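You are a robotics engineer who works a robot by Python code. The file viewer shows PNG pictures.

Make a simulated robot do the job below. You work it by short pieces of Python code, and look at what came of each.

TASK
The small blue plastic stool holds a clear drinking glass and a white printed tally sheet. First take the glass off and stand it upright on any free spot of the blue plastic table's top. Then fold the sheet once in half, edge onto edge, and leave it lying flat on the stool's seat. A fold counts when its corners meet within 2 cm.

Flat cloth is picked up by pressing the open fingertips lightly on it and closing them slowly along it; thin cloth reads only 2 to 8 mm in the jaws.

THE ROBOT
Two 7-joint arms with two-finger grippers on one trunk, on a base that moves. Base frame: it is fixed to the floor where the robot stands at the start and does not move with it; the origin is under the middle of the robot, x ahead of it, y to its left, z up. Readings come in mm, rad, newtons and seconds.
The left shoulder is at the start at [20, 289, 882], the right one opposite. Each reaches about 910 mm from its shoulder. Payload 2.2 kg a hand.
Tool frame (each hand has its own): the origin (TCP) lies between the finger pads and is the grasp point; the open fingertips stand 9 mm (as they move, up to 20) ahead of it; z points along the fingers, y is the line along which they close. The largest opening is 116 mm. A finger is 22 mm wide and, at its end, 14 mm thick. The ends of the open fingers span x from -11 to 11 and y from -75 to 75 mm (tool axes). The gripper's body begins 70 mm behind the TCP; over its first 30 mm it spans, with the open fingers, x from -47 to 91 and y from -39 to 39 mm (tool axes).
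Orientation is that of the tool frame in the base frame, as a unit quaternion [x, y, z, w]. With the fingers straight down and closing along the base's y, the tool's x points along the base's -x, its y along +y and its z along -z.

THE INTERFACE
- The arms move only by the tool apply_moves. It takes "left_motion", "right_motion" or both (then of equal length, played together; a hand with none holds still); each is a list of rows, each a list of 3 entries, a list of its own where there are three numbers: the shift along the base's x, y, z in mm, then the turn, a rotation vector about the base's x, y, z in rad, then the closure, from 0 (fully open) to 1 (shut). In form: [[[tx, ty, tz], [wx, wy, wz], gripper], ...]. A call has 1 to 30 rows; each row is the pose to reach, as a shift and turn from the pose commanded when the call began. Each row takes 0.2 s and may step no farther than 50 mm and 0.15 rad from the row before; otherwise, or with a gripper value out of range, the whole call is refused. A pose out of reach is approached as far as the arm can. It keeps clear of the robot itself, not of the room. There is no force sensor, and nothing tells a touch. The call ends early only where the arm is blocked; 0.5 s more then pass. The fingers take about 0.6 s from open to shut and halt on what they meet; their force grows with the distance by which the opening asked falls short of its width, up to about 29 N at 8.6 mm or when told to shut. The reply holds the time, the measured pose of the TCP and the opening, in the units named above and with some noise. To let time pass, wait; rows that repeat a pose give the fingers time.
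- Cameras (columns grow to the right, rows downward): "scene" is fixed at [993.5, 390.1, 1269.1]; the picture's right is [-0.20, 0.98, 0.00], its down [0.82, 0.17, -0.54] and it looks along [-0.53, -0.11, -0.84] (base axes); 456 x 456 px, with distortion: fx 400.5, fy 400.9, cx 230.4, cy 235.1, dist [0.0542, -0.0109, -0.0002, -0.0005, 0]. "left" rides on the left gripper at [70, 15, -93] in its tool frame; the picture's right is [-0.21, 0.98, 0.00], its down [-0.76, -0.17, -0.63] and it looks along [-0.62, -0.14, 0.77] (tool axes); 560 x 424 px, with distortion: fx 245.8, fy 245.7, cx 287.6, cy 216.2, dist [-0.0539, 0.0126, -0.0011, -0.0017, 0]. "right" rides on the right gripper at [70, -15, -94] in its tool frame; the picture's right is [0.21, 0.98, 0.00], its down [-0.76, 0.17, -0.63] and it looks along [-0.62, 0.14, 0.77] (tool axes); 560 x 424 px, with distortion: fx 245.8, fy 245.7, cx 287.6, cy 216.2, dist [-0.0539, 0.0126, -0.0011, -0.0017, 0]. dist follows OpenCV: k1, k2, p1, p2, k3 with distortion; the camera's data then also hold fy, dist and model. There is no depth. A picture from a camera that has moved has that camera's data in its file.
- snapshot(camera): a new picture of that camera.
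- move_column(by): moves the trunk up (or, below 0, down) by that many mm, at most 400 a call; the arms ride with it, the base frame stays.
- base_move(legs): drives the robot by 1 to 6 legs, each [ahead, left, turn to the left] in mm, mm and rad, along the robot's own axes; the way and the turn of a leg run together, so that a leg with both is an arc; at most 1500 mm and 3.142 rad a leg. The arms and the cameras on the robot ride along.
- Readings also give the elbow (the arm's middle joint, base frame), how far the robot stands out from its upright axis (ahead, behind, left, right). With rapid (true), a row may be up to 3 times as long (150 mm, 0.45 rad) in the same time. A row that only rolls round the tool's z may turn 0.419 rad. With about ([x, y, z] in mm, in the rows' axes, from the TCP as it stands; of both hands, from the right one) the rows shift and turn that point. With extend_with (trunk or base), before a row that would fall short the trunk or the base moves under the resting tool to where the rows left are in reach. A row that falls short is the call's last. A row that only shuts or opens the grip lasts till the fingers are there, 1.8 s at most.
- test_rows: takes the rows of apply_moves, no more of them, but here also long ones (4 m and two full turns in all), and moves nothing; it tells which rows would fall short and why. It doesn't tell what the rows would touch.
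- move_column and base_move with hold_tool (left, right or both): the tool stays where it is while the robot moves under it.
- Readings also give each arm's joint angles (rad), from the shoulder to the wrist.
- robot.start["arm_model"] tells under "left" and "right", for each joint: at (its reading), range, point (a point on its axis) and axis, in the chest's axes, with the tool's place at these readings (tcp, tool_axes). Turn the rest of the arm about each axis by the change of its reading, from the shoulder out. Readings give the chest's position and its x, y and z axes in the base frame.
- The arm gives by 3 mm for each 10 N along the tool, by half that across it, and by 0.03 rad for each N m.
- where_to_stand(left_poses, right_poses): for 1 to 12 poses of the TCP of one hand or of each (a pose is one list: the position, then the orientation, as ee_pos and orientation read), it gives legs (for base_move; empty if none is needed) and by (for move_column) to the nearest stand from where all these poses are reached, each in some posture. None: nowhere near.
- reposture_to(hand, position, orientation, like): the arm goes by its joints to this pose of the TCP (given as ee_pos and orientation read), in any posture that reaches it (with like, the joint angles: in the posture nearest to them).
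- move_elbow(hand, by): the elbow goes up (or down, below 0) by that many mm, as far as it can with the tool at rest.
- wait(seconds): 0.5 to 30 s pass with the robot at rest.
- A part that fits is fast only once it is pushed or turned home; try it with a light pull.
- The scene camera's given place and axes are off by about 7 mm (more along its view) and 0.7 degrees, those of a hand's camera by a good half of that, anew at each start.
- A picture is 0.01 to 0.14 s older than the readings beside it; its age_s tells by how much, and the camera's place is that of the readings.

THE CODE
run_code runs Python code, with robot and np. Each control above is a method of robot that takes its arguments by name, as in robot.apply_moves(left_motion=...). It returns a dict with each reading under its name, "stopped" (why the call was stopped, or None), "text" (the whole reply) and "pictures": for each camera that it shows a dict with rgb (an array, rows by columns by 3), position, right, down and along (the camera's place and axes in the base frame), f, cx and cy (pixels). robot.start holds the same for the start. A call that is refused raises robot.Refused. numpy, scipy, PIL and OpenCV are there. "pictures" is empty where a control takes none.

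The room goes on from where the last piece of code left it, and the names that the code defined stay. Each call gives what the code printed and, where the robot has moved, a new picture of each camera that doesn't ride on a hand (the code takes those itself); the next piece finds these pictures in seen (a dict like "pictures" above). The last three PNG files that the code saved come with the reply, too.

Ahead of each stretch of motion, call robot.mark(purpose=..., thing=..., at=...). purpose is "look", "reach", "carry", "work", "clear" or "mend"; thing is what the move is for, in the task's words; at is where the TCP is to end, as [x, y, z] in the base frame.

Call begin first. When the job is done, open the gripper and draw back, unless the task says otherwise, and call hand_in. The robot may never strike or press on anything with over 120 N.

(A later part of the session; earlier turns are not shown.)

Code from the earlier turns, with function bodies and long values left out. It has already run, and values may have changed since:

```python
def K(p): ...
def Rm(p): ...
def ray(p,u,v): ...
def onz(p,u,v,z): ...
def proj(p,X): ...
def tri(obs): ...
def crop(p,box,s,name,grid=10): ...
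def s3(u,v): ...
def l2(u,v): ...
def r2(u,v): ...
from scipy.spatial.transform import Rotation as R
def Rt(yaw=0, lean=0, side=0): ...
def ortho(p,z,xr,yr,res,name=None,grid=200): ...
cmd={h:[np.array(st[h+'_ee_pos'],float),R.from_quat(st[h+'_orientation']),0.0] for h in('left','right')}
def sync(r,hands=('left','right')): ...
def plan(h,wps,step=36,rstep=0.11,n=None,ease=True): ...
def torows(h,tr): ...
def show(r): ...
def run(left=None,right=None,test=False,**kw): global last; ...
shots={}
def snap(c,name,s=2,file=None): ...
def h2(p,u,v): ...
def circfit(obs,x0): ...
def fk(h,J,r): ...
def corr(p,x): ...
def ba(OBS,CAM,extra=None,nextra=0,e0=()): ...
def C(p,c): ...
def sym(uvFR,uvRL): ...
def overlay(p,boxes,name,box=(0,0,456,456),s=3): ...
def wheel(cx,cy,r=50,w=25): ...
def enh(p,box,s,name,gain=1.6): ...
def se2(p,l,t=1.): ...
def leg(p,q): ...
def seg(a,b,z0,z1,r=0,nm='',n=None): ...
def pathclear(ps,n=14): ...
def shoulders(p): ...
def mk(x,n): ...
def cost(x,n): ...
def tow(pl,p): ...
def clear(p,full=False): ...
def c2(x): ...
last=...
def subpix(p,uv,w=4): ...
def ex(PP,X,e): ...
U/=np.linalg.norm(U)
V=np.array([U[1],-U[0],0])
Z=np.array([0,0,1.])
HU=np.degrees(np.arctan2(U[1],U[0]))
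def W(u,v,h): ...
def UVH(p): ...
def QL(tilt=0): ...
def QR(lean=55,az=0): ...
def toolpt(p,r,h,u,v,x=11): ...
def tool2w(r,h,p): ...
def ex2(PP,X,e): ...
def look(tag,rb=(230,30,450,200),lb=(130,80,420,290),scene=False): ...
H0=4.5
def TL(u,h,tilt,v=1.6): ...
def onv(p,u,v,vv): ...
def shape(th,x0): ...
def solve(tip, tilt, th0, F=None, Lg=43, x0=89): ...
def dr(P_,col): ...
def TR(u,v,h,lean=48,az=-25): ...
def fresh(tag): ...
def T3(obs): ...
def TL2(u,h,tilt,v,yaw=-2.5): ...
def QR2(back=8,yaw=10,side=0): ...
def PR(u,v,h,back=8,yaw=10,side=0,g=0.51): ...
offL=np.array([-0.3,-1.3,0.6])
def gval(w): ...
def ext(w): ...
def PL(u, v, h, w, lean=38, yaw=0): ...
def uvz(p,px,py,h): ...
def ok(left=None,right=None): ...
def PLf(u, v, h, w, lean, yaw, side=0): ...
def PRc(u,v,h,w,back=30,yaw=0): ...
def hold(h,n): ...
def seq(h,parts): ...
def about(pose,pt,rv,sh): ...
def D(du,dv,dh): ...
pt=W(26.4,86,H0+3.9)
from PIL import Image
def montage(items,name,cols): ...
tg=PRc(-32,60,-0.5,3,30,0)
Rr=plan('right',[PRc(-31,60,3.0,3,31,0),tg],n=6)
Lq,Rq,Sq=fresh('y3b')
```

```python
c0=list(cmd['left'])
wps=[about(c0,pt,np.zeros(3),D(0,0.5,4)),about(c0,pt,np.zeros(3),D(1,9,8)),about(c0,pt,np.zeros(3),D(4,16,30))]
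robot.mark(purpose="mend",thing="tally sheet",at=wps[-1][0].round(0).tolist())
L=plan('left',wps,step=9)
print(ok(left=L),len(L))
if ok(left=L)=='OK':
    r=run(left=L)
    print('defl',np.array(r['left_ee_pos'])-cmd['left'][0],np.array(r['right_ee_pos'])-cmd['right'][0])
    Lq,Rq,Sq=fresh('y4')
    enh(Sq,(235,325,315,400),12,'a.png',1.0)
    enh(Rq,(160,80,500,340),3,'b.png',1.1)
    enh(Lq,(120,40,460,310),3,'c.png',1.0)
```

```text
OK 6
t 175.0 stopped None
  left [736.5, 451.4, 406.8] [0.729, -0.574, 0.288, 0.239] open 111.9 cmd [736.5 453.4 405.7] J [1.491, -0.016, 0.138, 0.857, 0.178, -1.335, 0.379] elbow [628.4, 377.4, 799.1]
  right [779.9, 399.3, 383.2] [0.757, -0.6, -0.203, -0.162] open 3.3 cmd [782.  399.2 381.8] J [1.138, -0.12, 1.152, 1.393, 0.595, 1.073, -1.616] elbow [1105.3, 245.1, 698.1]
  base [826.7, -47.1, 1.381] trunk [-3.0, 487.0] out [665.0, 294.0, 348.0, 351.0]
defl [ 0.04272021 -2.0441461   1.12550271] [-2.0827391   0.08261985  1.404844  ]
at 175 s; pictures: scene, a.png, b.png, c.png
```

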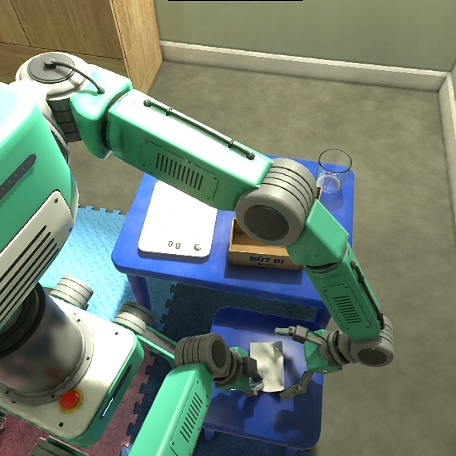

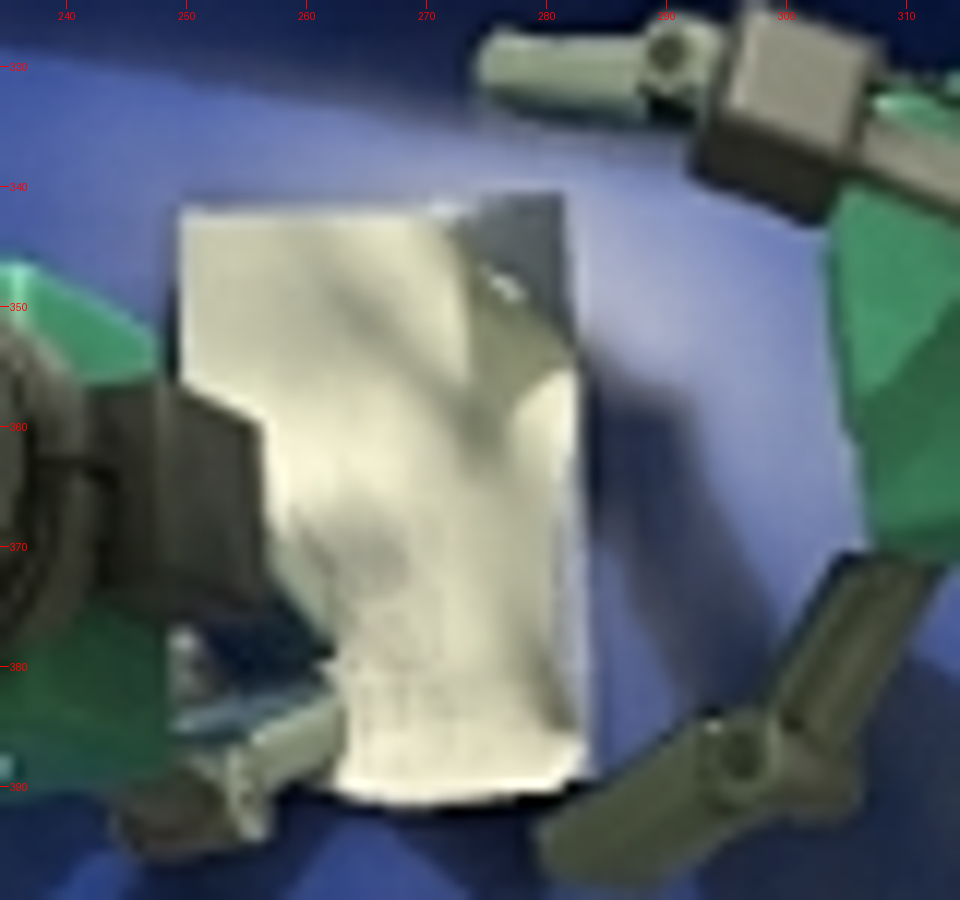

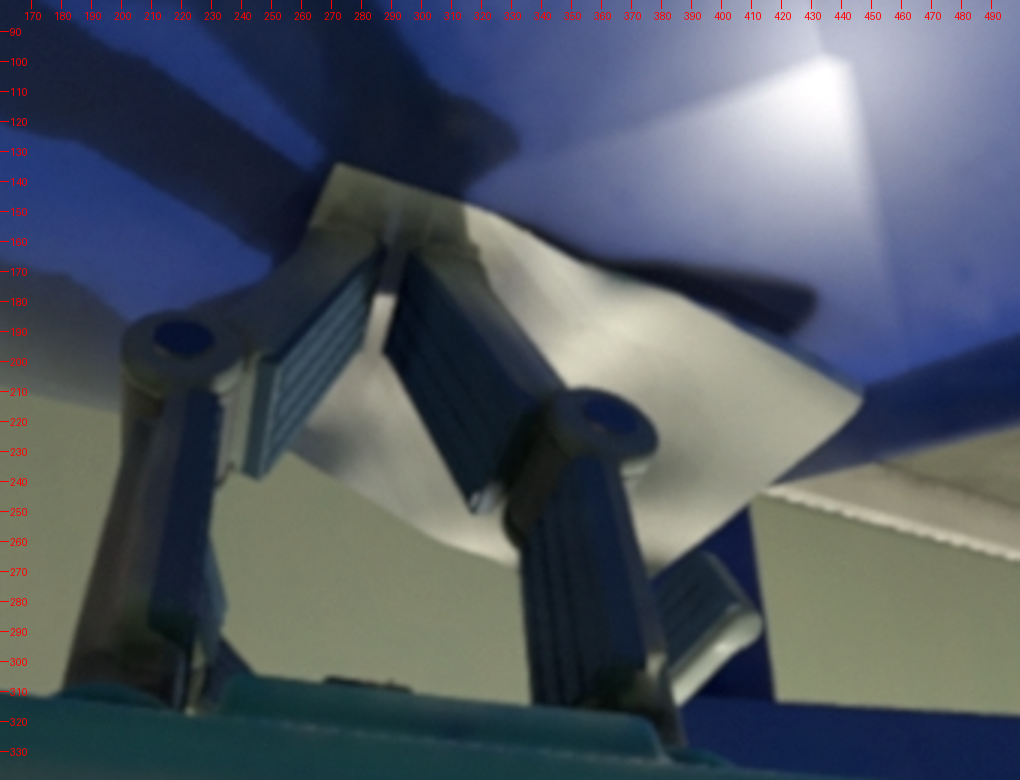

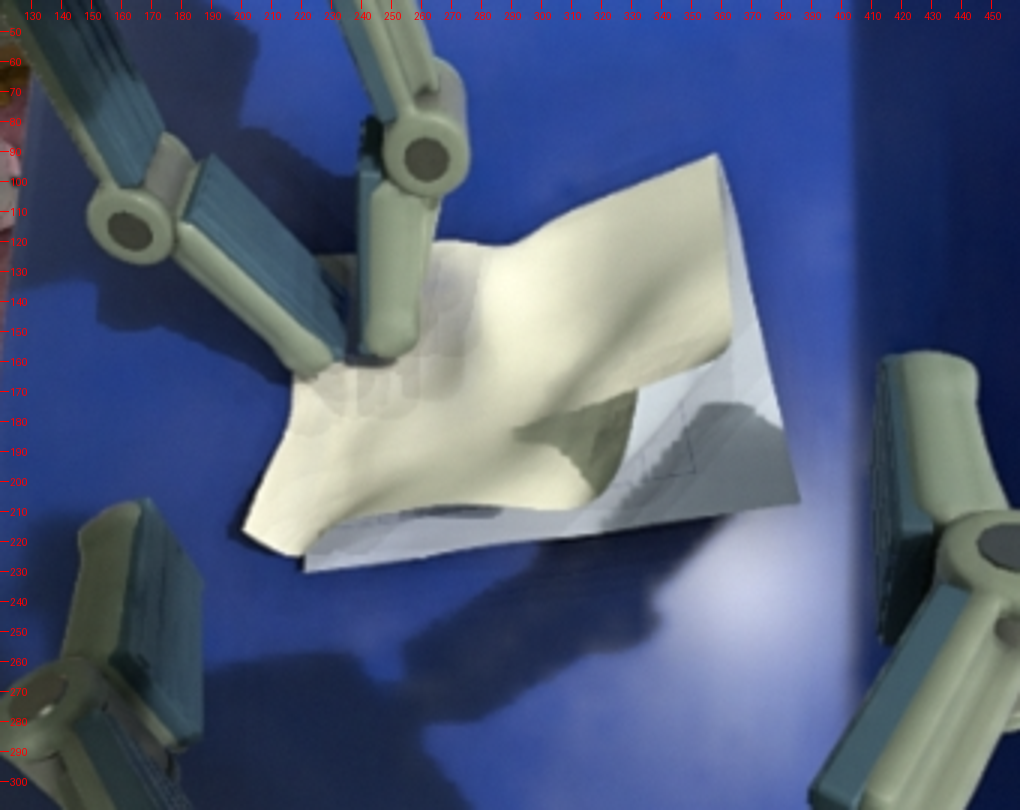

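```python
print('top near corner',T3([(Lq,331.5,169),(Sq,276.3,347.7)]))
print('fold near',T3([(Lq,357.5,91),(Rq,447,212),(Sq,249.5,341.8)]))
print('low near',T3([(Lq,386,207),(Sq,281.3,340.5)]),uvz(Lq,386,207,0.5))
print('low far',T3([(Lq,220.5,230),(Sq,284,389.3)]),uvz(Lq,220.5,230,0.5))
print('top far',[uvz(Lq,200.5,216,h) for h in(10,20,30)])
print('foot',[uvz(Rq,271,134,h) for h in(1,3,5)])
enh(Rq,(200,120,480,330),3,'a.png',1.2)
enh(Lq,(180,70,400,250),5,'b.png',1.0)
enh(Sq,(240,330,295,400),14,'c.png',1.0)
```

```text
top near corner (array([16.5,  3.4, 55.8]), [0.9, 0.9])
fold near (array([-38.5, -23.1,  17.3]), [0.1, 0.4, 0.6])
low near (array([ 34.6, -28.4,   9.4]), [0.1, 0.1]) [ 33.9 -30.8   0.5]
low far (array([31.7, 77.6, 10.3]), [0.7, 0.7]) [31.5 81.9  0.5]
top far [array([20.8, 90.7, 10. ]), array([22.3, 85.7, 20. ]), array([23.9, 80.7, 30. ])]
foot [array([-46.7,  72.6,   1. ]), array([-49.2,  72.7,   3. ]), array([-51.7,  72.8,   5. ])]
at 175 s; pictures: a.png, b.png, c.png
```

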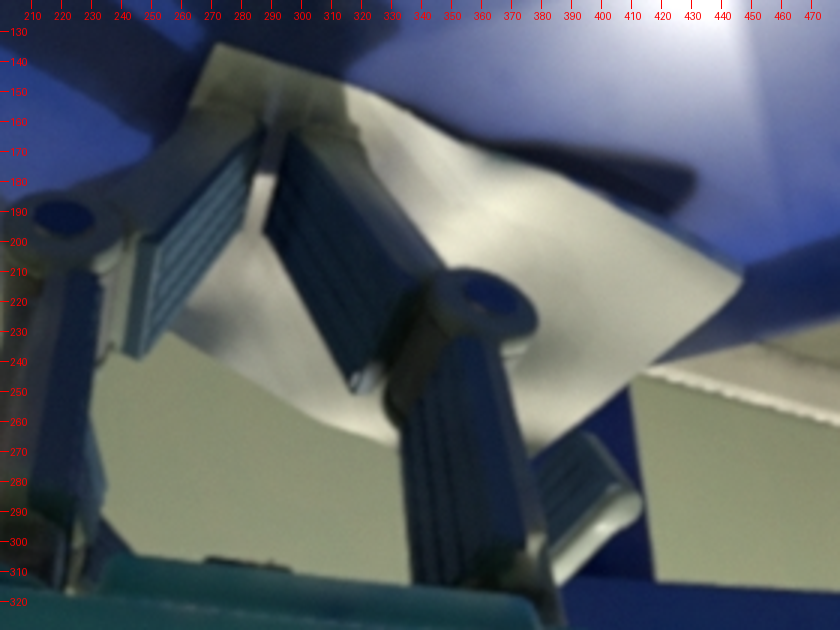

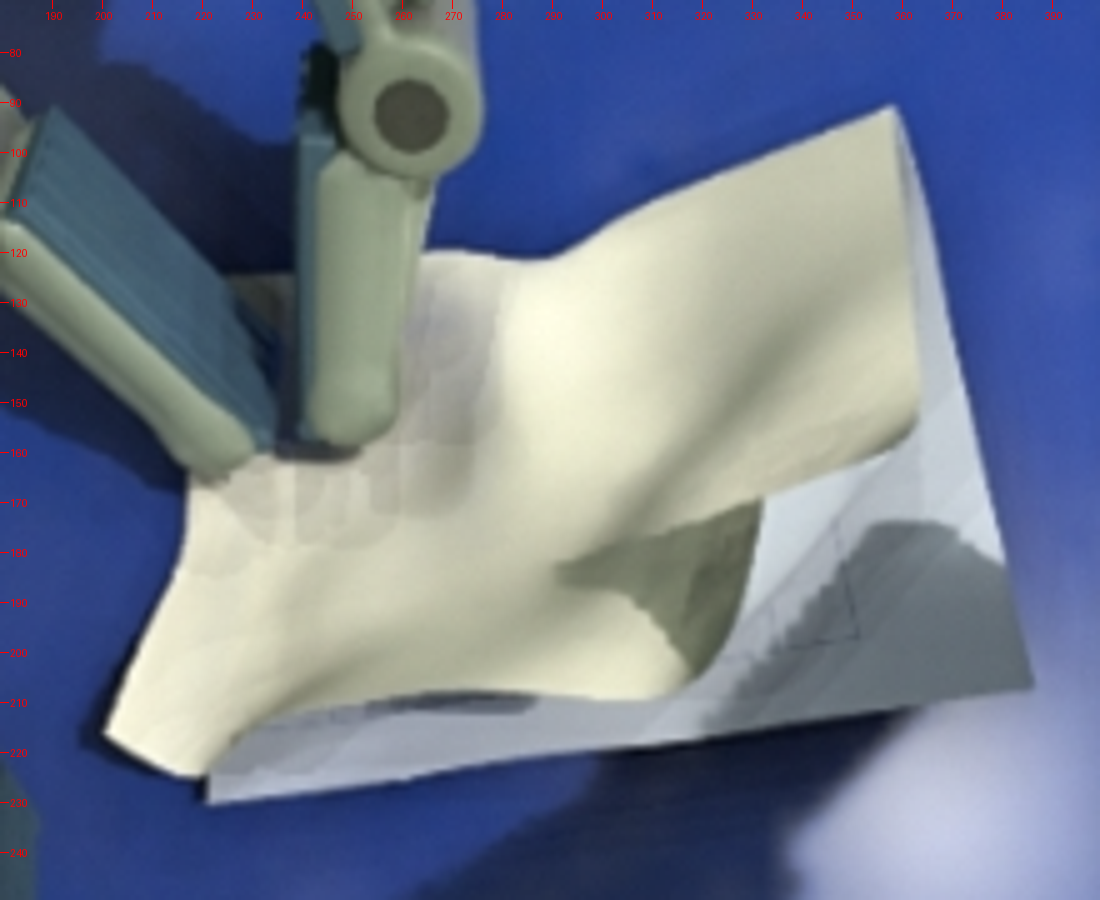

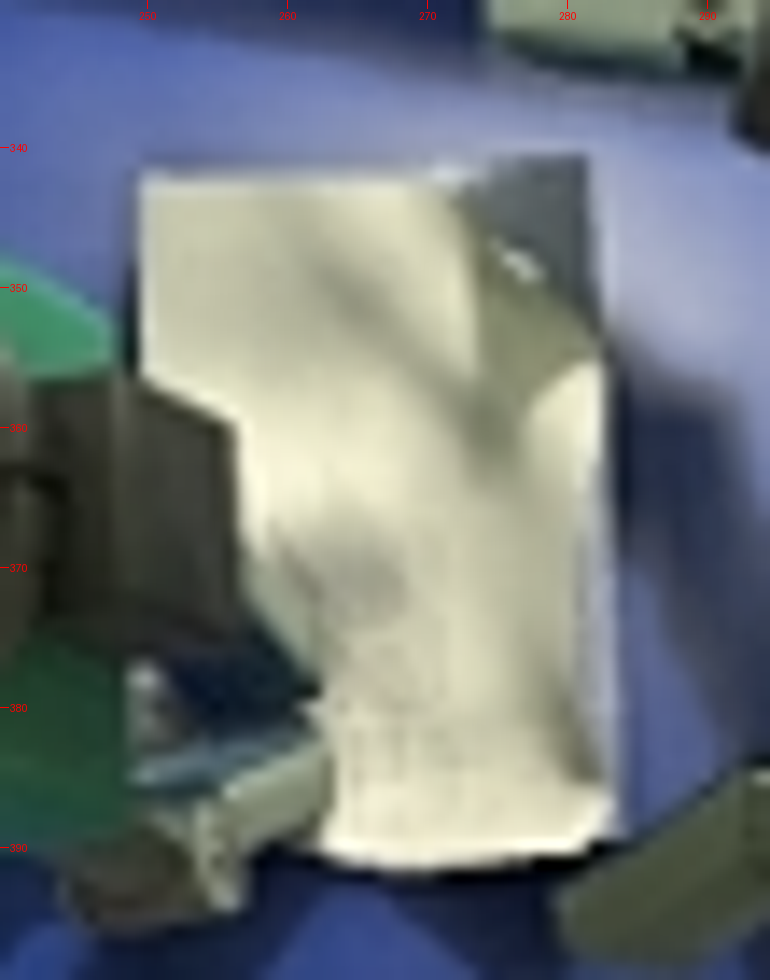

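```python
L3=C(shots['Lx3'],'left')
print('pad corner at w=62.7',uvz(L3,237,217,1.5))
tg=PL(15,46,30,6,44,0)
robot.mark(purpose="mend",thing="tally sheet",at=tg[0].round(0).tolist())
p_a=(cmd['left'][0]+D(2,6,24),cmd['left'][1],0.1)
L=plan('left',[p_a,PL(30,42,72,60,44,0),PL(20,47,70,10,44,0),PL(16,47,56,6,44,0),tg],step=13)
print(ok(left=L),len(L))
for a in L: print(UVH(a[0]),round(a[2],2))
if ok(left=L)=='OK':
    r=run(left=L)
    print('defl',np.array(r['left_ee_pos'])-cmd['left'][0],np.array(r['right_ee_pos'])-cmd['right'][0])
    Lq,Rq,Sq=fresh('y5')
    enh(Sq,(235,325,315,400),12,'a.png',1.0)
    enh(Rq,(160,80,500,340),3,'b.png',1.1)
    enh(Lq,(160,40,500,310),3,'c.png',1.0)
```

```text
pad corner at w=62.7 [55.  35.5  1.5]
OK 11
[31.4 28.5 51.5] 0.04
[32.  30.3 59.7] 0.06
[33.  33.3 70.6] 0.09
[34.6 36.7 83.2] 0.23
[36.2 40.7 94.6] 0.4
[30.4 46.2 95.4] 0.73
[23.8 47.7 89.2] 0.92
[22.  47.5 76.9] 0.94
[21.3 47.2 65.6] 0.94
[21.2 46.8 57.1] 0.94
[21.2 46.6 54.2] 0.94
t 177.9 stopped None
  left [756.8, 446.3, 413.1] [0.726, -0.576, 0.295, 0.232] open 5.1 cmd [756.9 447.9 411.2] J [1.517, -0.035, 0.157, 0.899, 0.192, -1.306, 0.386] elbow [635.7, 379.7, 808.2]
  right [780.0, 399.3, 383.2] [0.757, -0.6, -0.203, -0.162] open 3.3 cmd [782.  399.2 381.8] J [1.138, -0.12, 1.152, 1.393, 0.595, 1.073, -1.616] elbow [1105.3, 245.1, 698.1]
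  base [826.7, -47.1, 1.381] trunk [-3.0, 487.0] out [661.0, 294.0, 349.0, 351.0]
defl [-0.11774566 -1.61392885  1.88603672] [-1.9827391   0.08261985  1.404844  ]
at 178 s; pictures: scene, a.png, b.png, c.png
```

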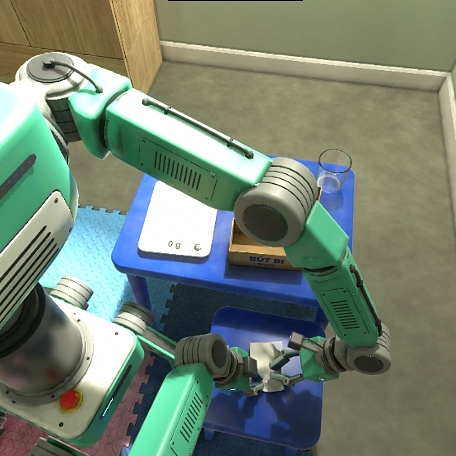

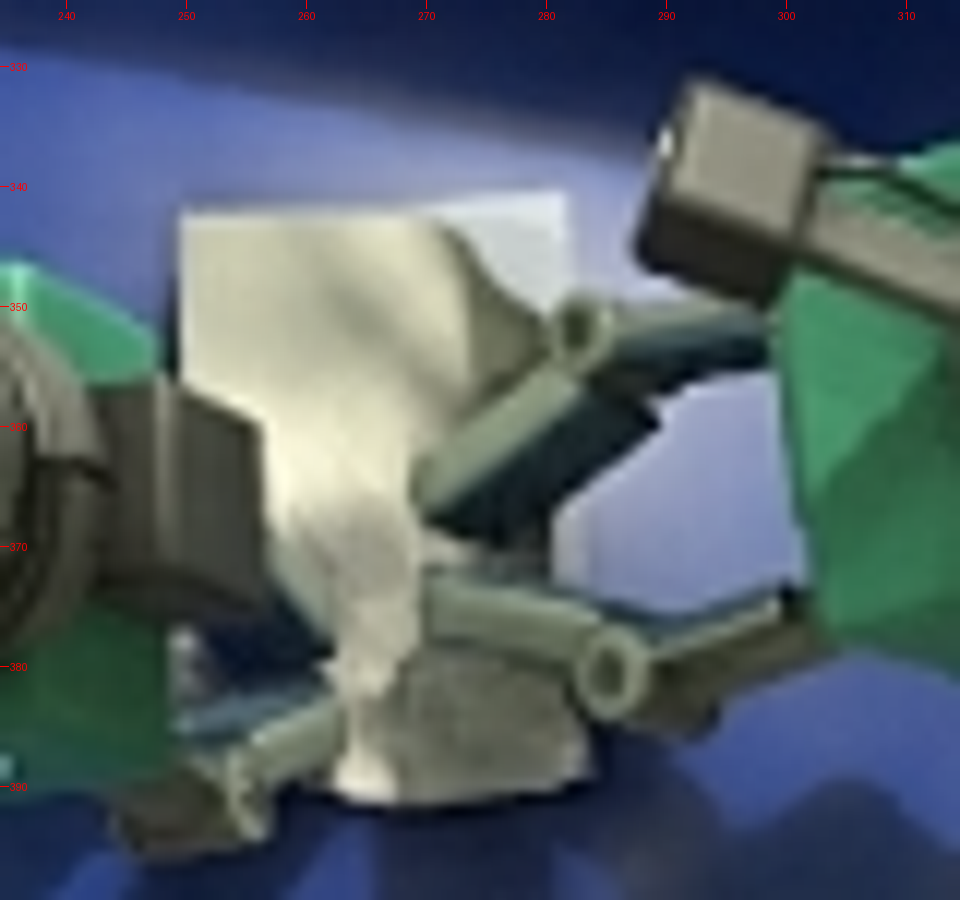

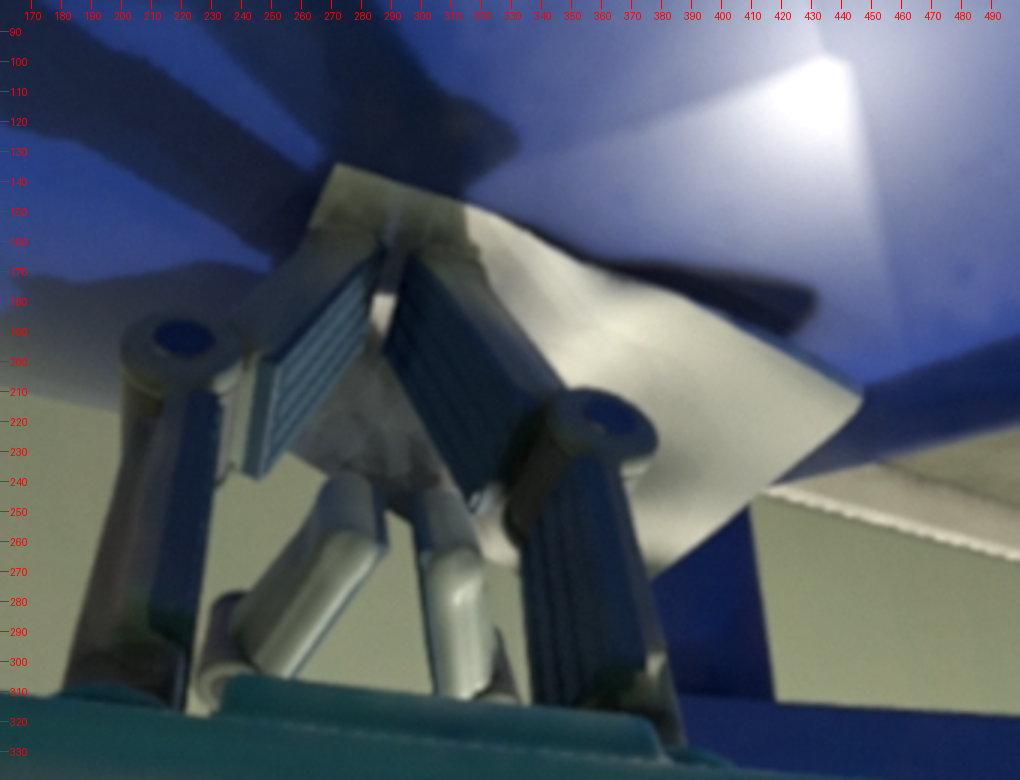

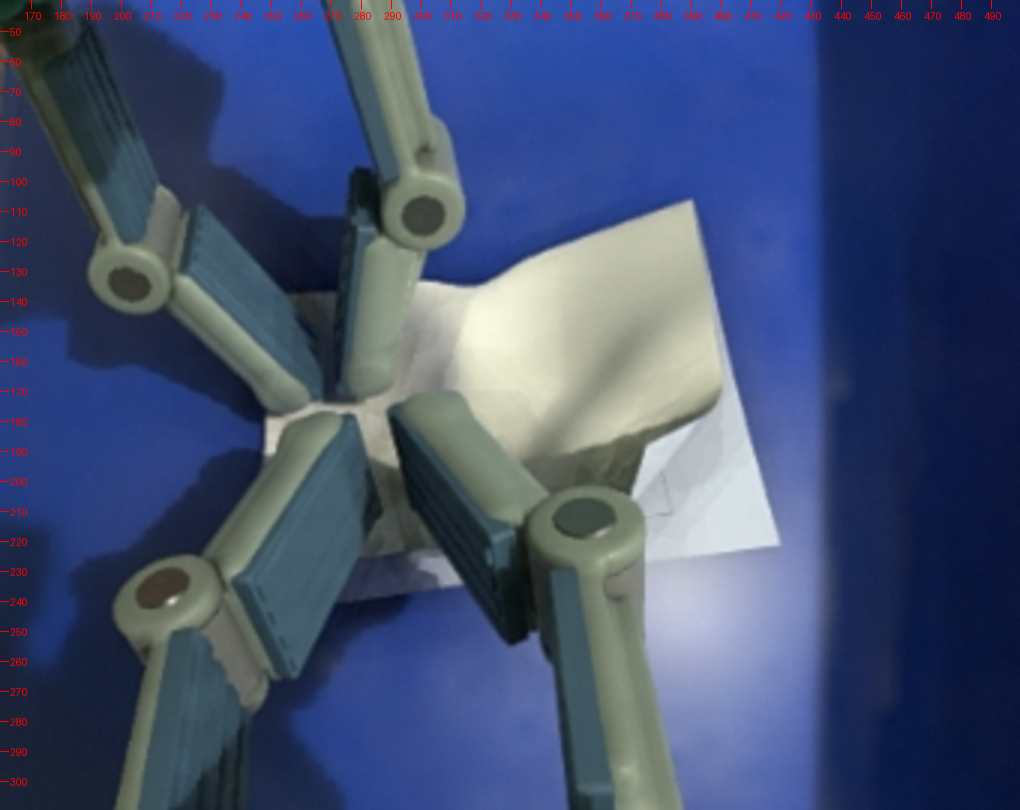

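```python
tg=PL(27,30,4.5,76,44,0)
robot.mark(purpose="work",thing="tally sheet",at=tg[0].round(0).tolist())
L=plan('left',[PL(15.5,46,22,6,44,0),PL(19,46,12,6,44,0),PL(20.5,46,5,6,44,0)],n=6)
N=14
for k in range(1,N+2):
    f=min(1,(k-1)/N); w=6+70*f; wg=6+70*min(1,k/N)
    p=PL(20.5+6.5*f,46-16*f,5-0.5*f,w,44,0); L.append((p[0],p[1],gval(wg)))
print(ok(left=L),len(L))
if ok(left=L)=='OK':
    r=run(left=L)
    print('defl',np.array(r['left_ee_pos'])-cmd['left'][0],np.array(r['right_ee_pos'])-cmd['right'][0])
    Lq,Rq,Sq=fresh('y6')
    enh(Sq,(235,325,315,400),12,'a.png',1.0)
    enh(Rq,(160,80,500,340),3,'b.png',1.1)
    enh(Lq,(130,40,470,310),3,'c.png',1.0)
```

```text
OK 21
t 183.0 stopped None
  left [738.6, 452.7, 385.1] [0.726, -0.576, 0.296, 0.231] open 76.6 cmd [739.  454.4 384.1] J [1.414, -0.017, 0.147, 0.757, 0.18, -1.356, 0.363] elbow [626.9, 373.6, 773.6]
  right [780.0, 399.4, 383.3] [0.757, -0.6, -0.203, -0.162] open 3.3 cmd [782.  399.2 381.8] J [1.138, -0.12, 1.152, 1.393, 0.595, 1.073, -1.616] elbow [1105.3, 245.1, 698.1]
  base [826.7, -47.2, 1.381] trunk [-3.0, 487.0] out [666.0, 294.0, 348.0, 351.0]
defl [-0.37958528 -1.73884419  1.03332487] [-1.9827391   0.18261985  1.504844  ]
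at 183 s; pictures: scene, a.png, b.png, c.png
```

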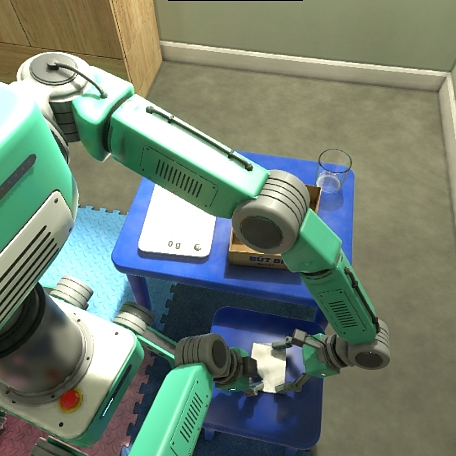

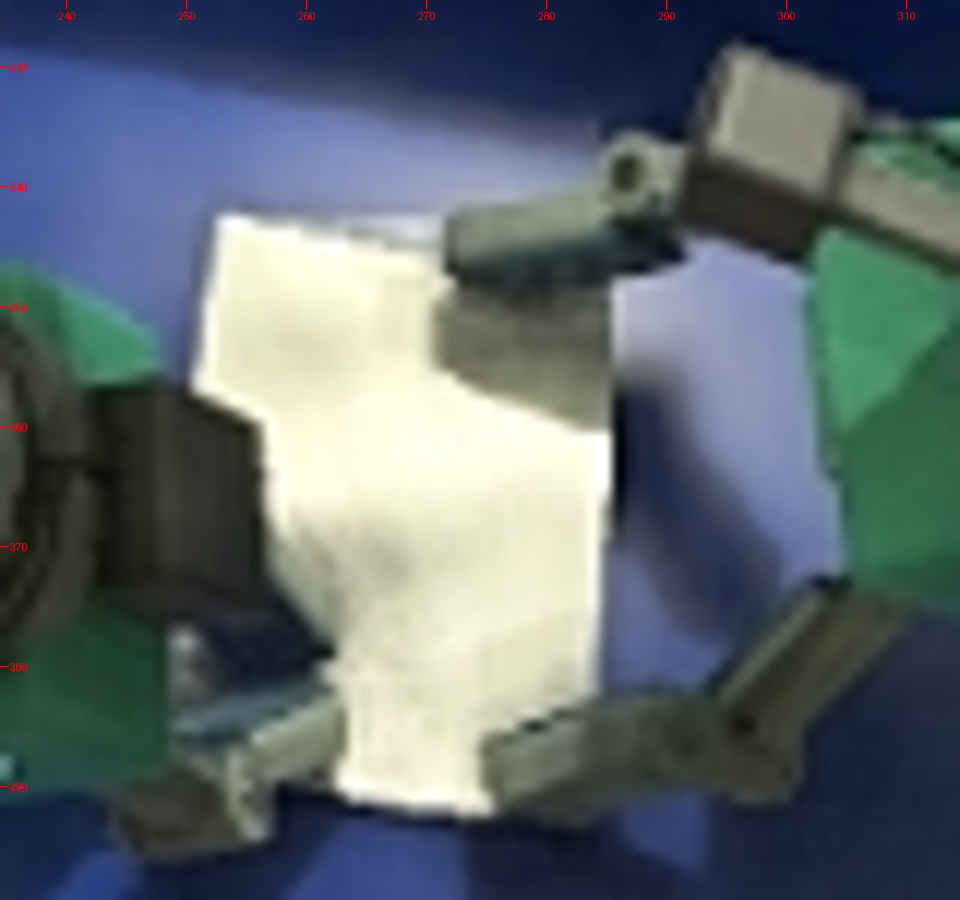

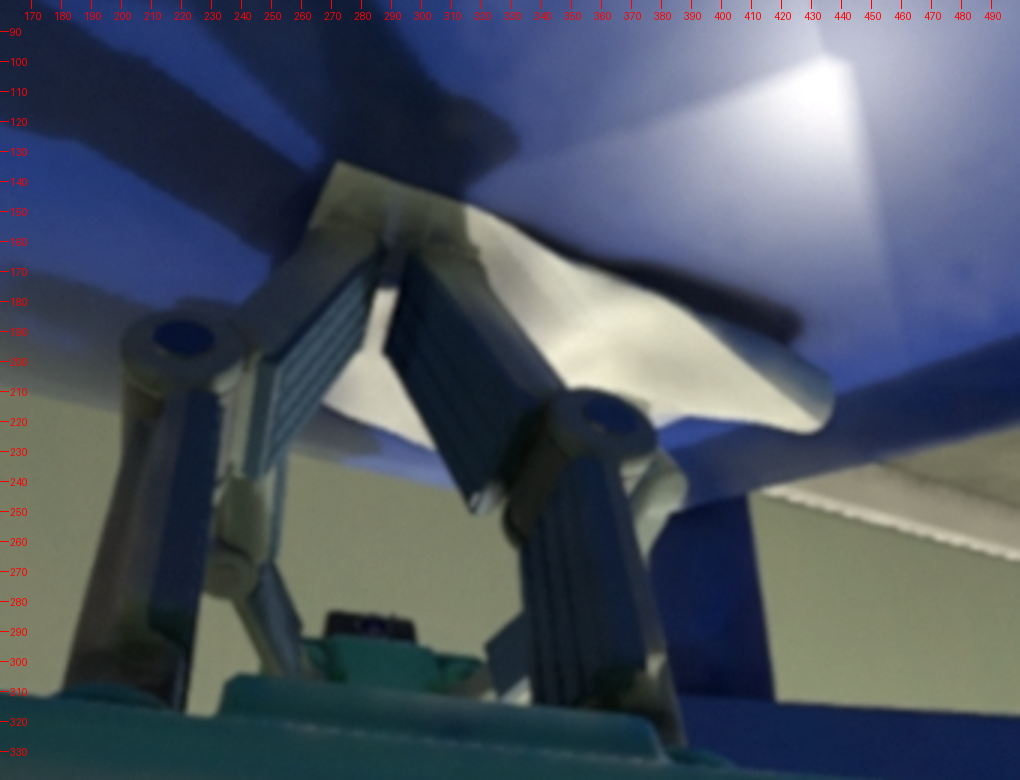

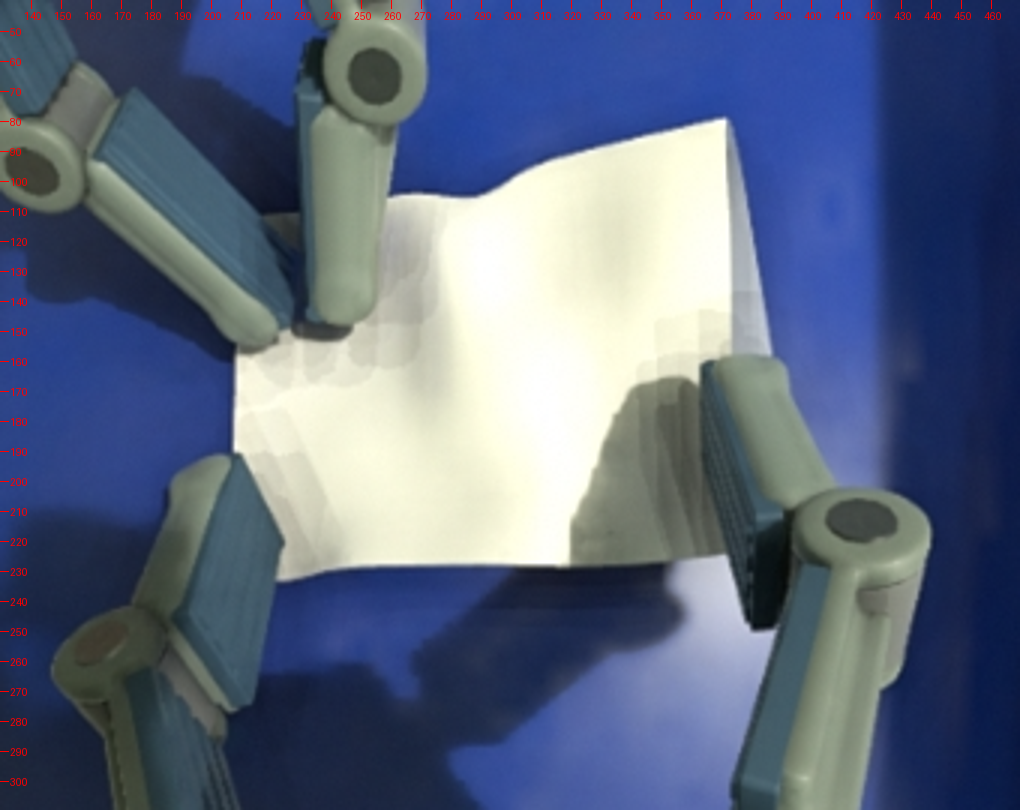

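```python
print('top edge',[uvz(Lq,px,py,4) for px,py in((221,233.3),(245,229),(280,228),(320,228.3),(350,227),(370,224))])
print('top far side',[uvz(Lq,px,py,5) for px,py in((208,160),(207.3,188))])
print('top near side',[uvz(Lq,px,py,h) for px,py,h in((373,158,6),(372.5,120,12))])
print('low near side',[uvz(Lq,px,py,h) for px,py,h in((386,157,1),(379.5,120,2))])
print('fold near',T3([(Lq,371,79),(Rq,436,217),(Sq,252.7,342.3)]))
print('S edge',[uvz(Sq,px,py,3) for px,py in((285.5,350),(285.4,360),(284.5,370),(283.8,381))])
print('tips',[UVH(tool2w(last,'left',[-10.5,s*38.3,ext(76.6)-.5]))-[0,0,H0] for s in(-1,1)])
enh(Rq,(250,120,450,260),5,'a.png',1.1)
enh(Lq,(190,70,400,250),5,'b.png',0.8)
enh(Sq,(245,335,295,400),14,'c.png',0.85)
```

```text
top edge [array([34.8, 76.7,  4. ]), array([34.6, 61.6,  4. ]), array([37.2, 40.9,  4. ]), array([41. , 18.5,  4. ]), array([42.9,  2.1,  4. ]), array([43. , -8.7,  4. ])]
top far side [array([-10.9,  78.8,   5. ]), array([ 6.3, 81.4,  5. ])]
top near side [array([  7.7, -16.4,   6. ]), array([-11.1, -18.7,  12. ])]
low near side [array([  7.2, -24.7,   1. ]), array([-14.6, -25.1,   2. ])]
fold near (array([-31.4, -21.6,  17.6]), [0.9, 0.3, 0.7])
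S edge [array([43.1, -8.4,  3. ]), array([40.8, 14. ,  3. ]), array([36.8, 35.7,  3. ]), array([33.1, 58.8,  3. ])]
tips [array([26.8, 68.2,  5.2]), array([26.5, -8.4,  4.8])]
at 183 s; pictures: a.png, b.png, c.png
```

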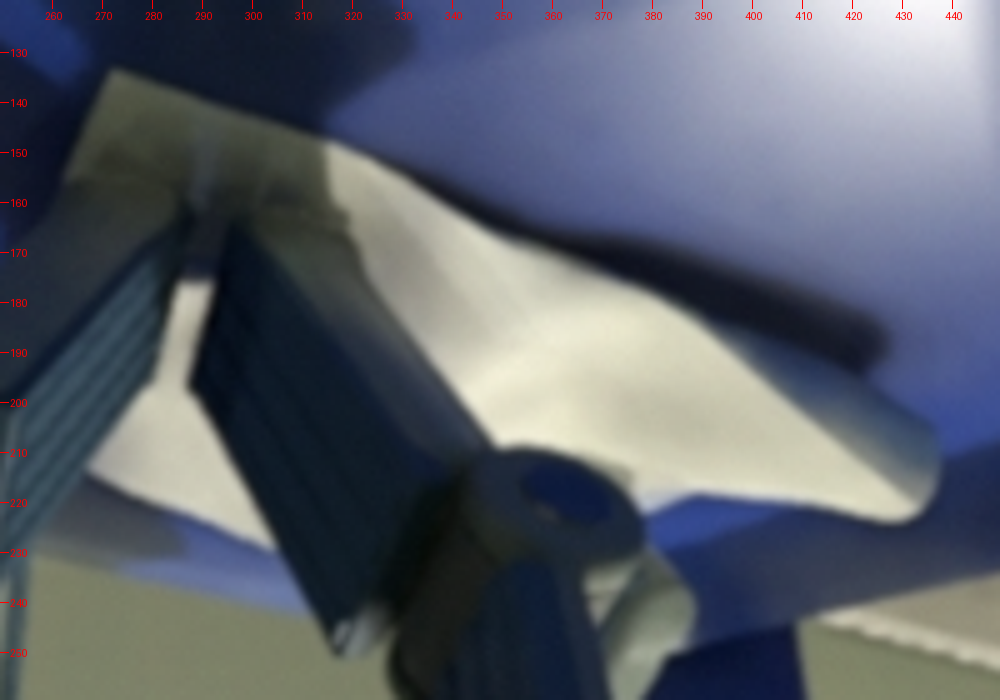

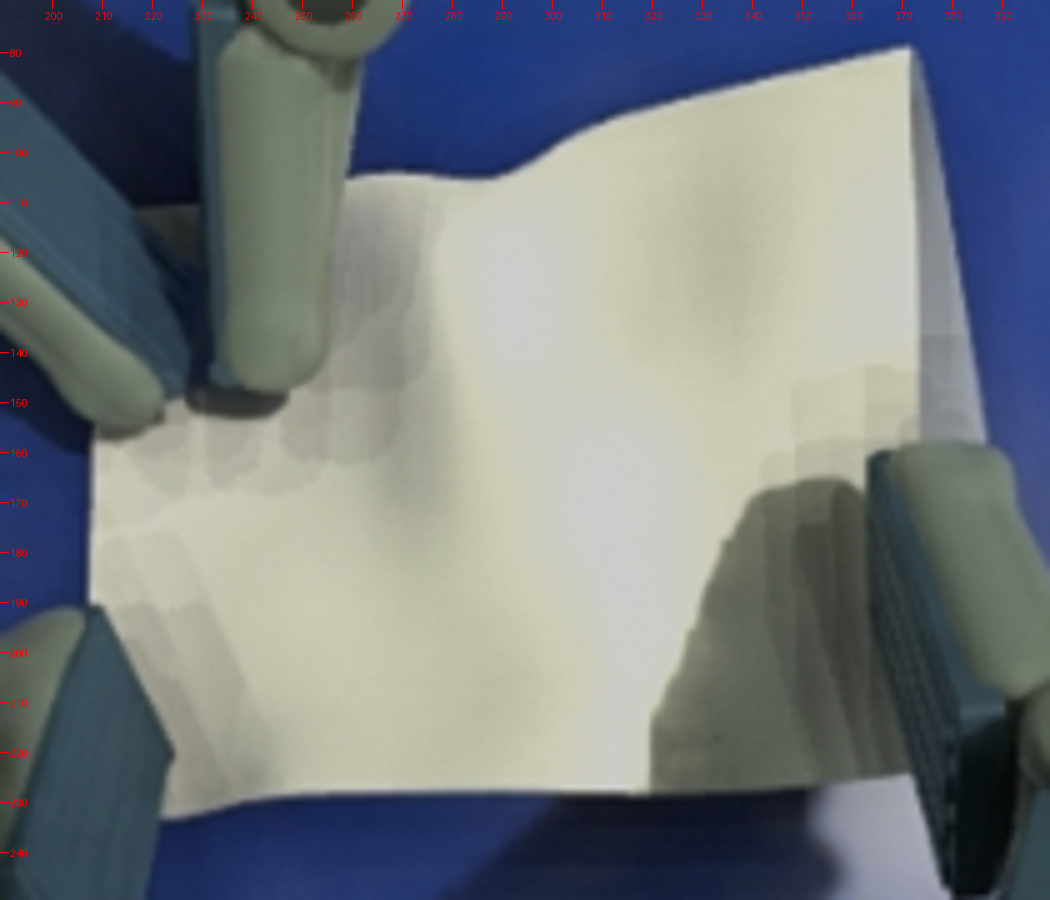

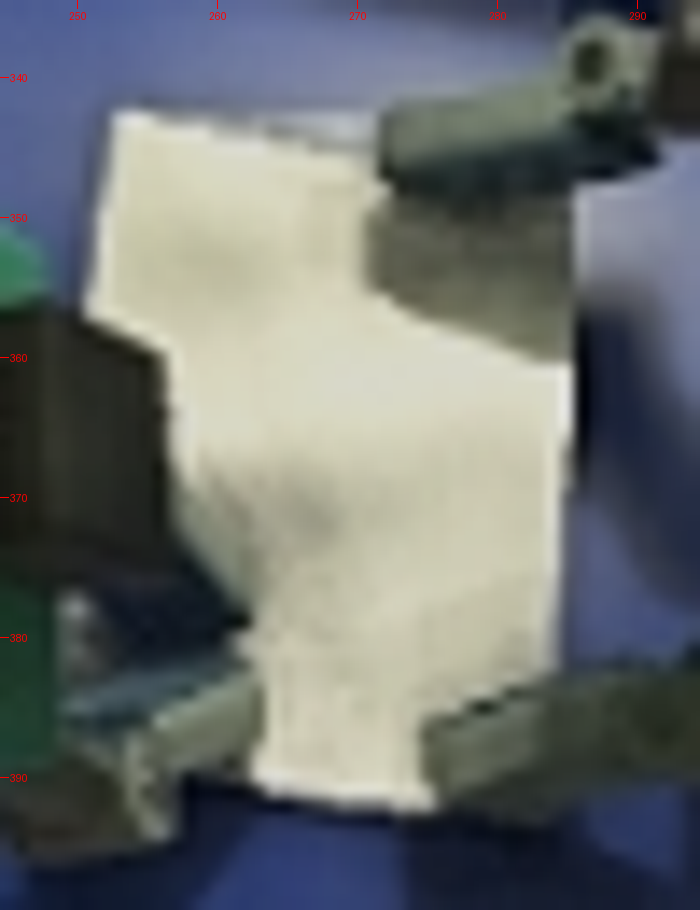

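```python
def PLs(u,v,h,w,lean=44,yaw=0,side=0,s=0):
    # (u,v,h): s=+1 near pad's low corner, -1 far pad's, 0 middle
    q=R.from_rotvec(Z*np.radians(yaw))*R.from_rotvec(U*np.radians(side))*R.from_rotvec(V*np.radians(-lean))*Rt(HU)
    return (W(u,v,H0+h)-q.apply([-10.5,s*w/2,ext(w)-0.5])-offL,q,gval(w))
tg=PLs(27,-20.3,-0.6,76,44,0,-3.3,1)
robot.mark(purpose="mend",thing="tally sheet",at=tg[0].round(0).tolist())
L=plan('left',[PLs(27,-19.5,3.5,76,44,0,-1.5,1),tg],n=7)
print(ok(left=L),len(L),[UVH(a[0]) for a in L])
if ok(left=L)=='OK':
    r=run(left=L)
    print('defl',np.array(r['left_ee_pos'])-cmd['left'][0],np.array(r['right_ee_pos'])-cmd['right'][0])
    Lq,Rq,Sq=fresh('y7')
    print('tips',[UVH(tool2w(last,'left',[-10.5,s*38.3,ext(76.6)-.5]))-[0,0,H0] for s in(-1,1)])
    enh(Sq,(235,325,315,400),12,'a.png',0.9)
    enh(Lq,(310,140,410,250),9,'b.png',1.1)
    enh(Lq,(130,40,470,310),3,'c.png',1.0)
```

```text
OK 7 [array([31.6, 28.9, 27.1]), array([31.6, 24.4, 27.1]), array([31.6, 19.9, 27.1]), array([31.6, 18.2, 27. ]), array([31.6, 17.4, 25.9]), array([31.6, 17.2, 24.6]), array([31.6, 17.1, 24.1])]
t 184.7 stopped None
  left [726.3, 449.9, 382.7] [0.72, -0.583, 0.311, 0.211] open 76.6 cmd [725.9 451.4 381.1] J [1.44, 0.026, 0.162, 0.836, 0.183, -1.302, 0.295] elbow [612.9, 379.1, 778.1]
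  right [780.0, 399.4, 383.3] [0.757, -0.6, -0.203, -0.162] open 3.3 cmd [782.  399.2 381.8] J [1.138, -0.12, 1.152, 1.393, 0.595, 1.073, -1.616] elbow [1105.3, 245.1, 698.1]
  base [826.7, -47.1, 1.381] trunk [-3.0, 487.0] out [658.0, 294.0, 352.0, 351.0]
defl [ 0.41045819 -1.50268836  1.57684461] [-1.9827391   0.18261985  1.504844  ]
tips [array([26.9, 56.6,  4.9]), array([ 26.5, -19.9,   0.4])]
at 185 s; pictures: scene, a.png, b.png, c.png
```

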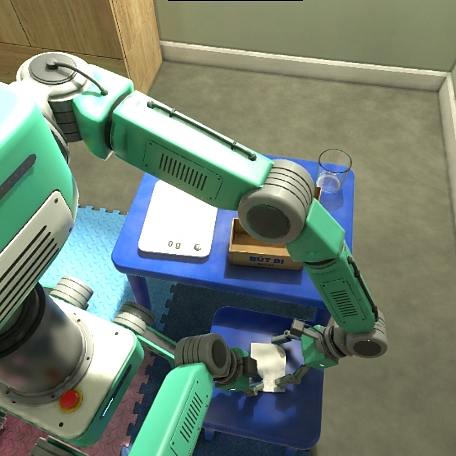

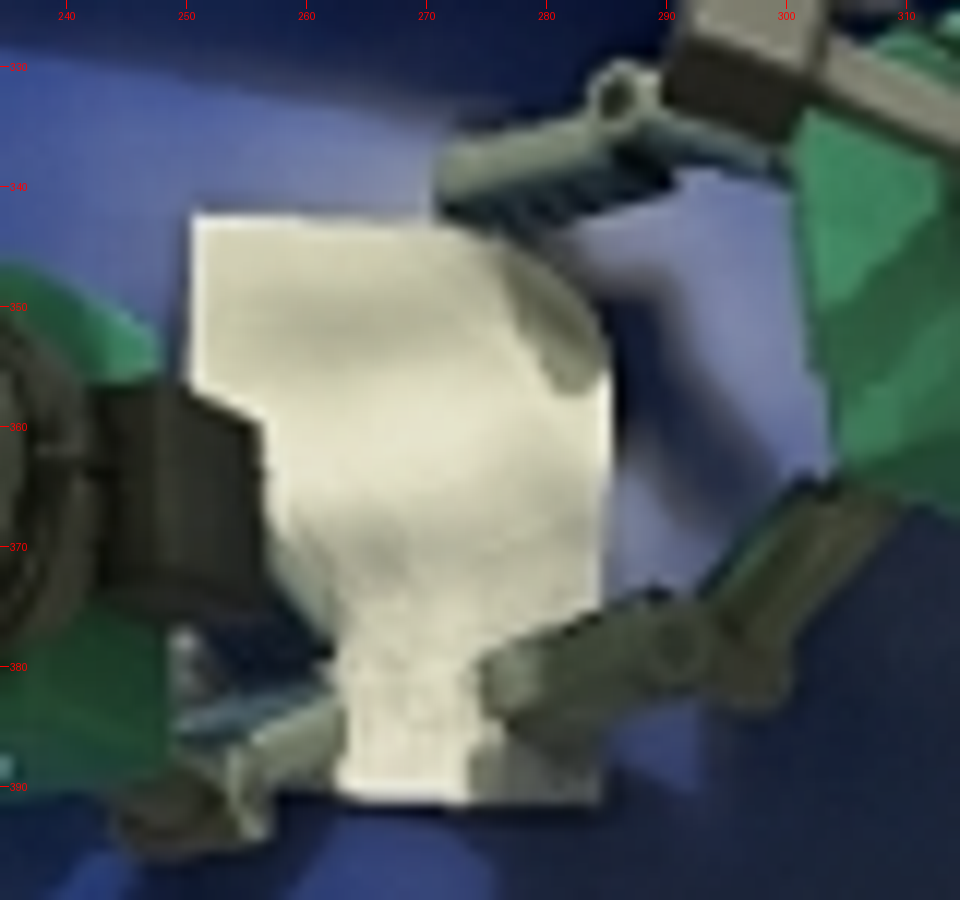

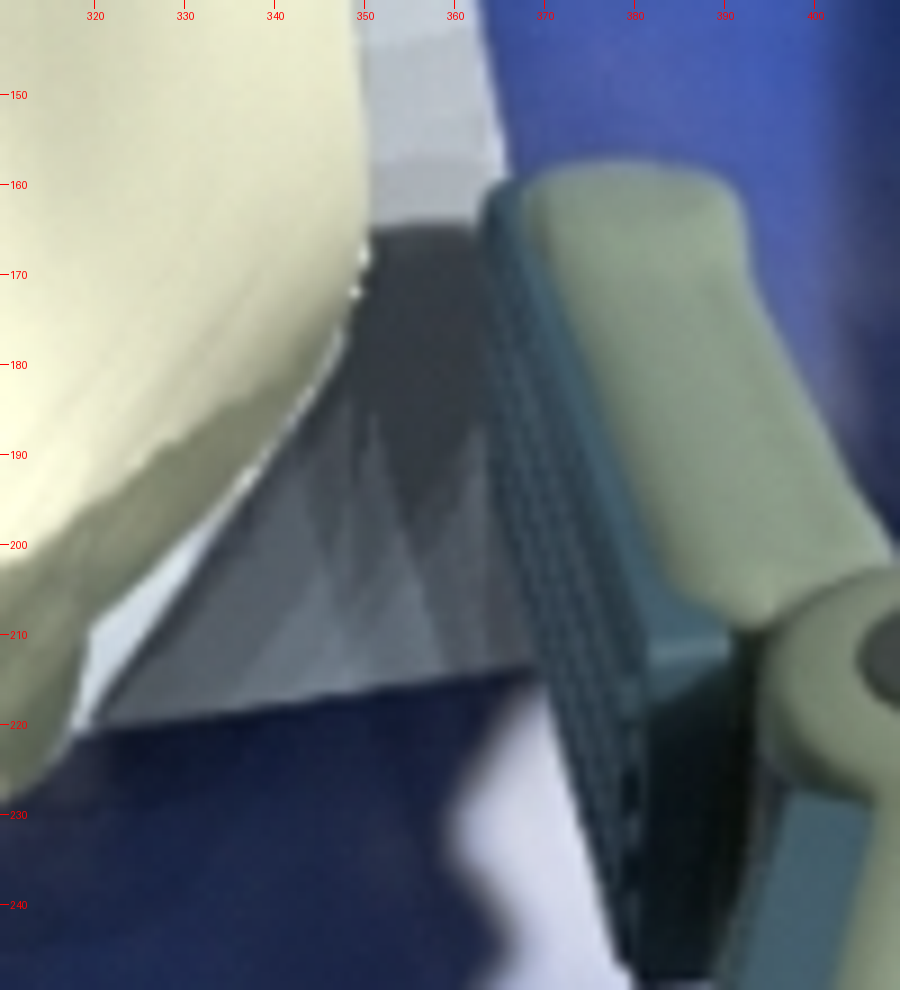

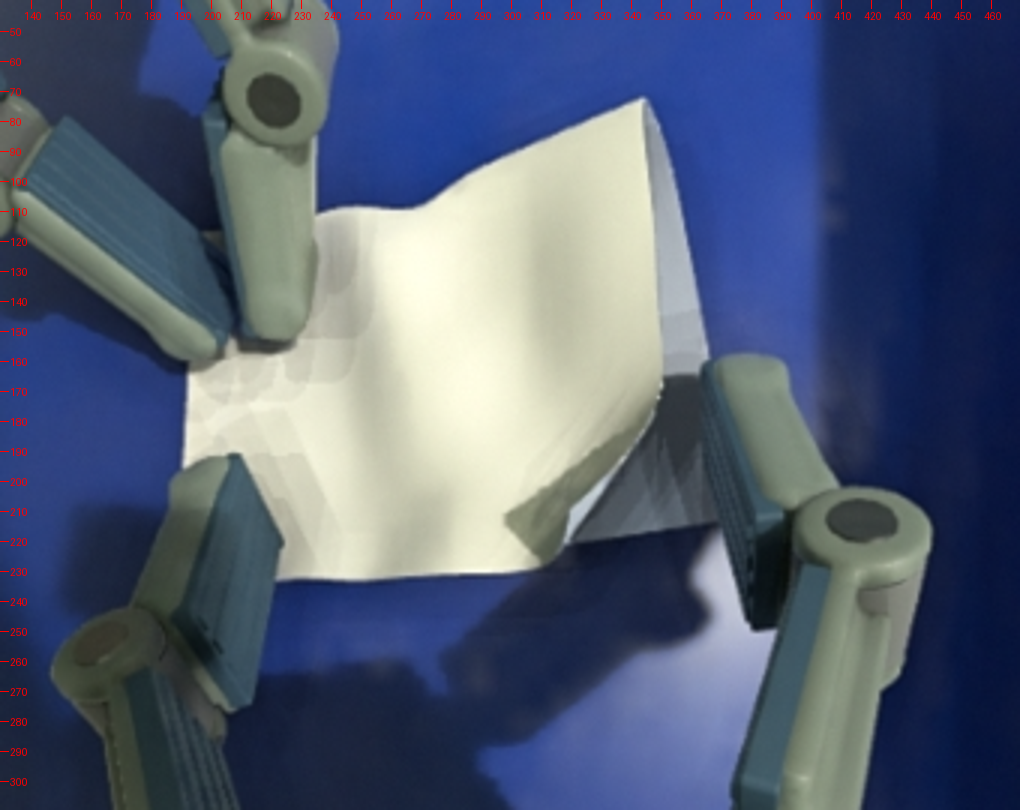

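```python
print(list(shots.keys()))
ks=[k for k in shots if k.startswith('S')]
from PIL import ImageDraw
def sheetM(keys,box,s,cols,name,g=0.9):
    w=(box[2]-box[0])*s;h=(box[3]-box[1])*s
    M=Image.new('RGB',(w*cols,h*((len(keys)+cols-1)//cols)))
    for i,k in enumerate(keys):
        im=Image.fromarray(np.clip(shots[k]['rgb']*g,0,255).astype('u1')).crop(box).resize((w,h),Image.BICUBIC)
        ImageDraw.Draw(im).text((3,3),k,fill='yellow');M.paste(im,((i%cols)*w,(i//cols)*h))
    M.save(name)
sheetM(ks[:30],(225,305,330,400),3,5,'a.png')
```

```text
['L1', 'L2', 'L3', 'L4', 'L5', 'L6', 'S6', 'L7', 'L8', 'R1', 'L9', 'R2', 'L10', 'R3', 'L11', 'S9', 'R4', 'L12', 'R13', 'L13', 'R14', 'L14', 'R15', 'L15', 'R16', 'L16', 'S16', 'R17', 'L17', 'S17', 'L18', 'R18', 'S18', 'L19', 'R19', 'S19', 'L20', 'R20', 'S20', 'L21', 'R21', 'S21', 'L22', 'R22', 'S22', 'L23', 'R23', 'S23', 'L24', 'R24', 'S24', 'L25', 'R25', 'S25', 'L26', 'R26', 'S26', 'L27', 'R27', 'S27', 'L28', 'R28', 'S28', 'L29', 'R29', 'S29', 'L30', 'R30', 'S30', 'L31', 'R31', 'S31', 'L32', 'R32', 'S32', 'L33', 'R33', 'S33', 'L34', 'R34', 'S34', 'L35', 'R35', 'S35', 'L36', 'R36', 'S36', 'L37', 'R37', 'S37', 'L38', 'R38', 'S38', 'L39', 'R39', 'S39', 'L40', 'R40', 'S40', 'Lx0', 'Rx0', 'Sx0', 'Lx1', 'Rx1', 'Sx1', 'Lx2', 'Rx2', 'Sx2', 'Lx3', 'Rx3', 'Sx3', 'Lx4', 'Rx4', 'Sx4', 'Lx5', 'Rx5', 'Sx5', 'Lx6', 'Rx6', 'Sx6', 'Lx7', 'Rx7', 'Sx7', 'Lx8', 'Rx8', 'Sx8', 'Lx9', 'Rx9', 'Sx9', 'Ly0', 'Ry0', 'Sy0', 'Ly1', 'Ry1', 'Sy1', 'Ly2', 'Ry2', 'Sy2', 'Ly3', 'Ry3', 'Sy3', 'Ly3b', 'Ry3b', 'Sy3b', 'Ly4', 'Ry4', 'Sy4', 'Ly5', 'Ry5', 'Sy5', 'Ly6', 'Ry6', 'Sy6', 'Ly7', 'Ry7', 'Sy7']
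at 185 s; pictures: a.png
```

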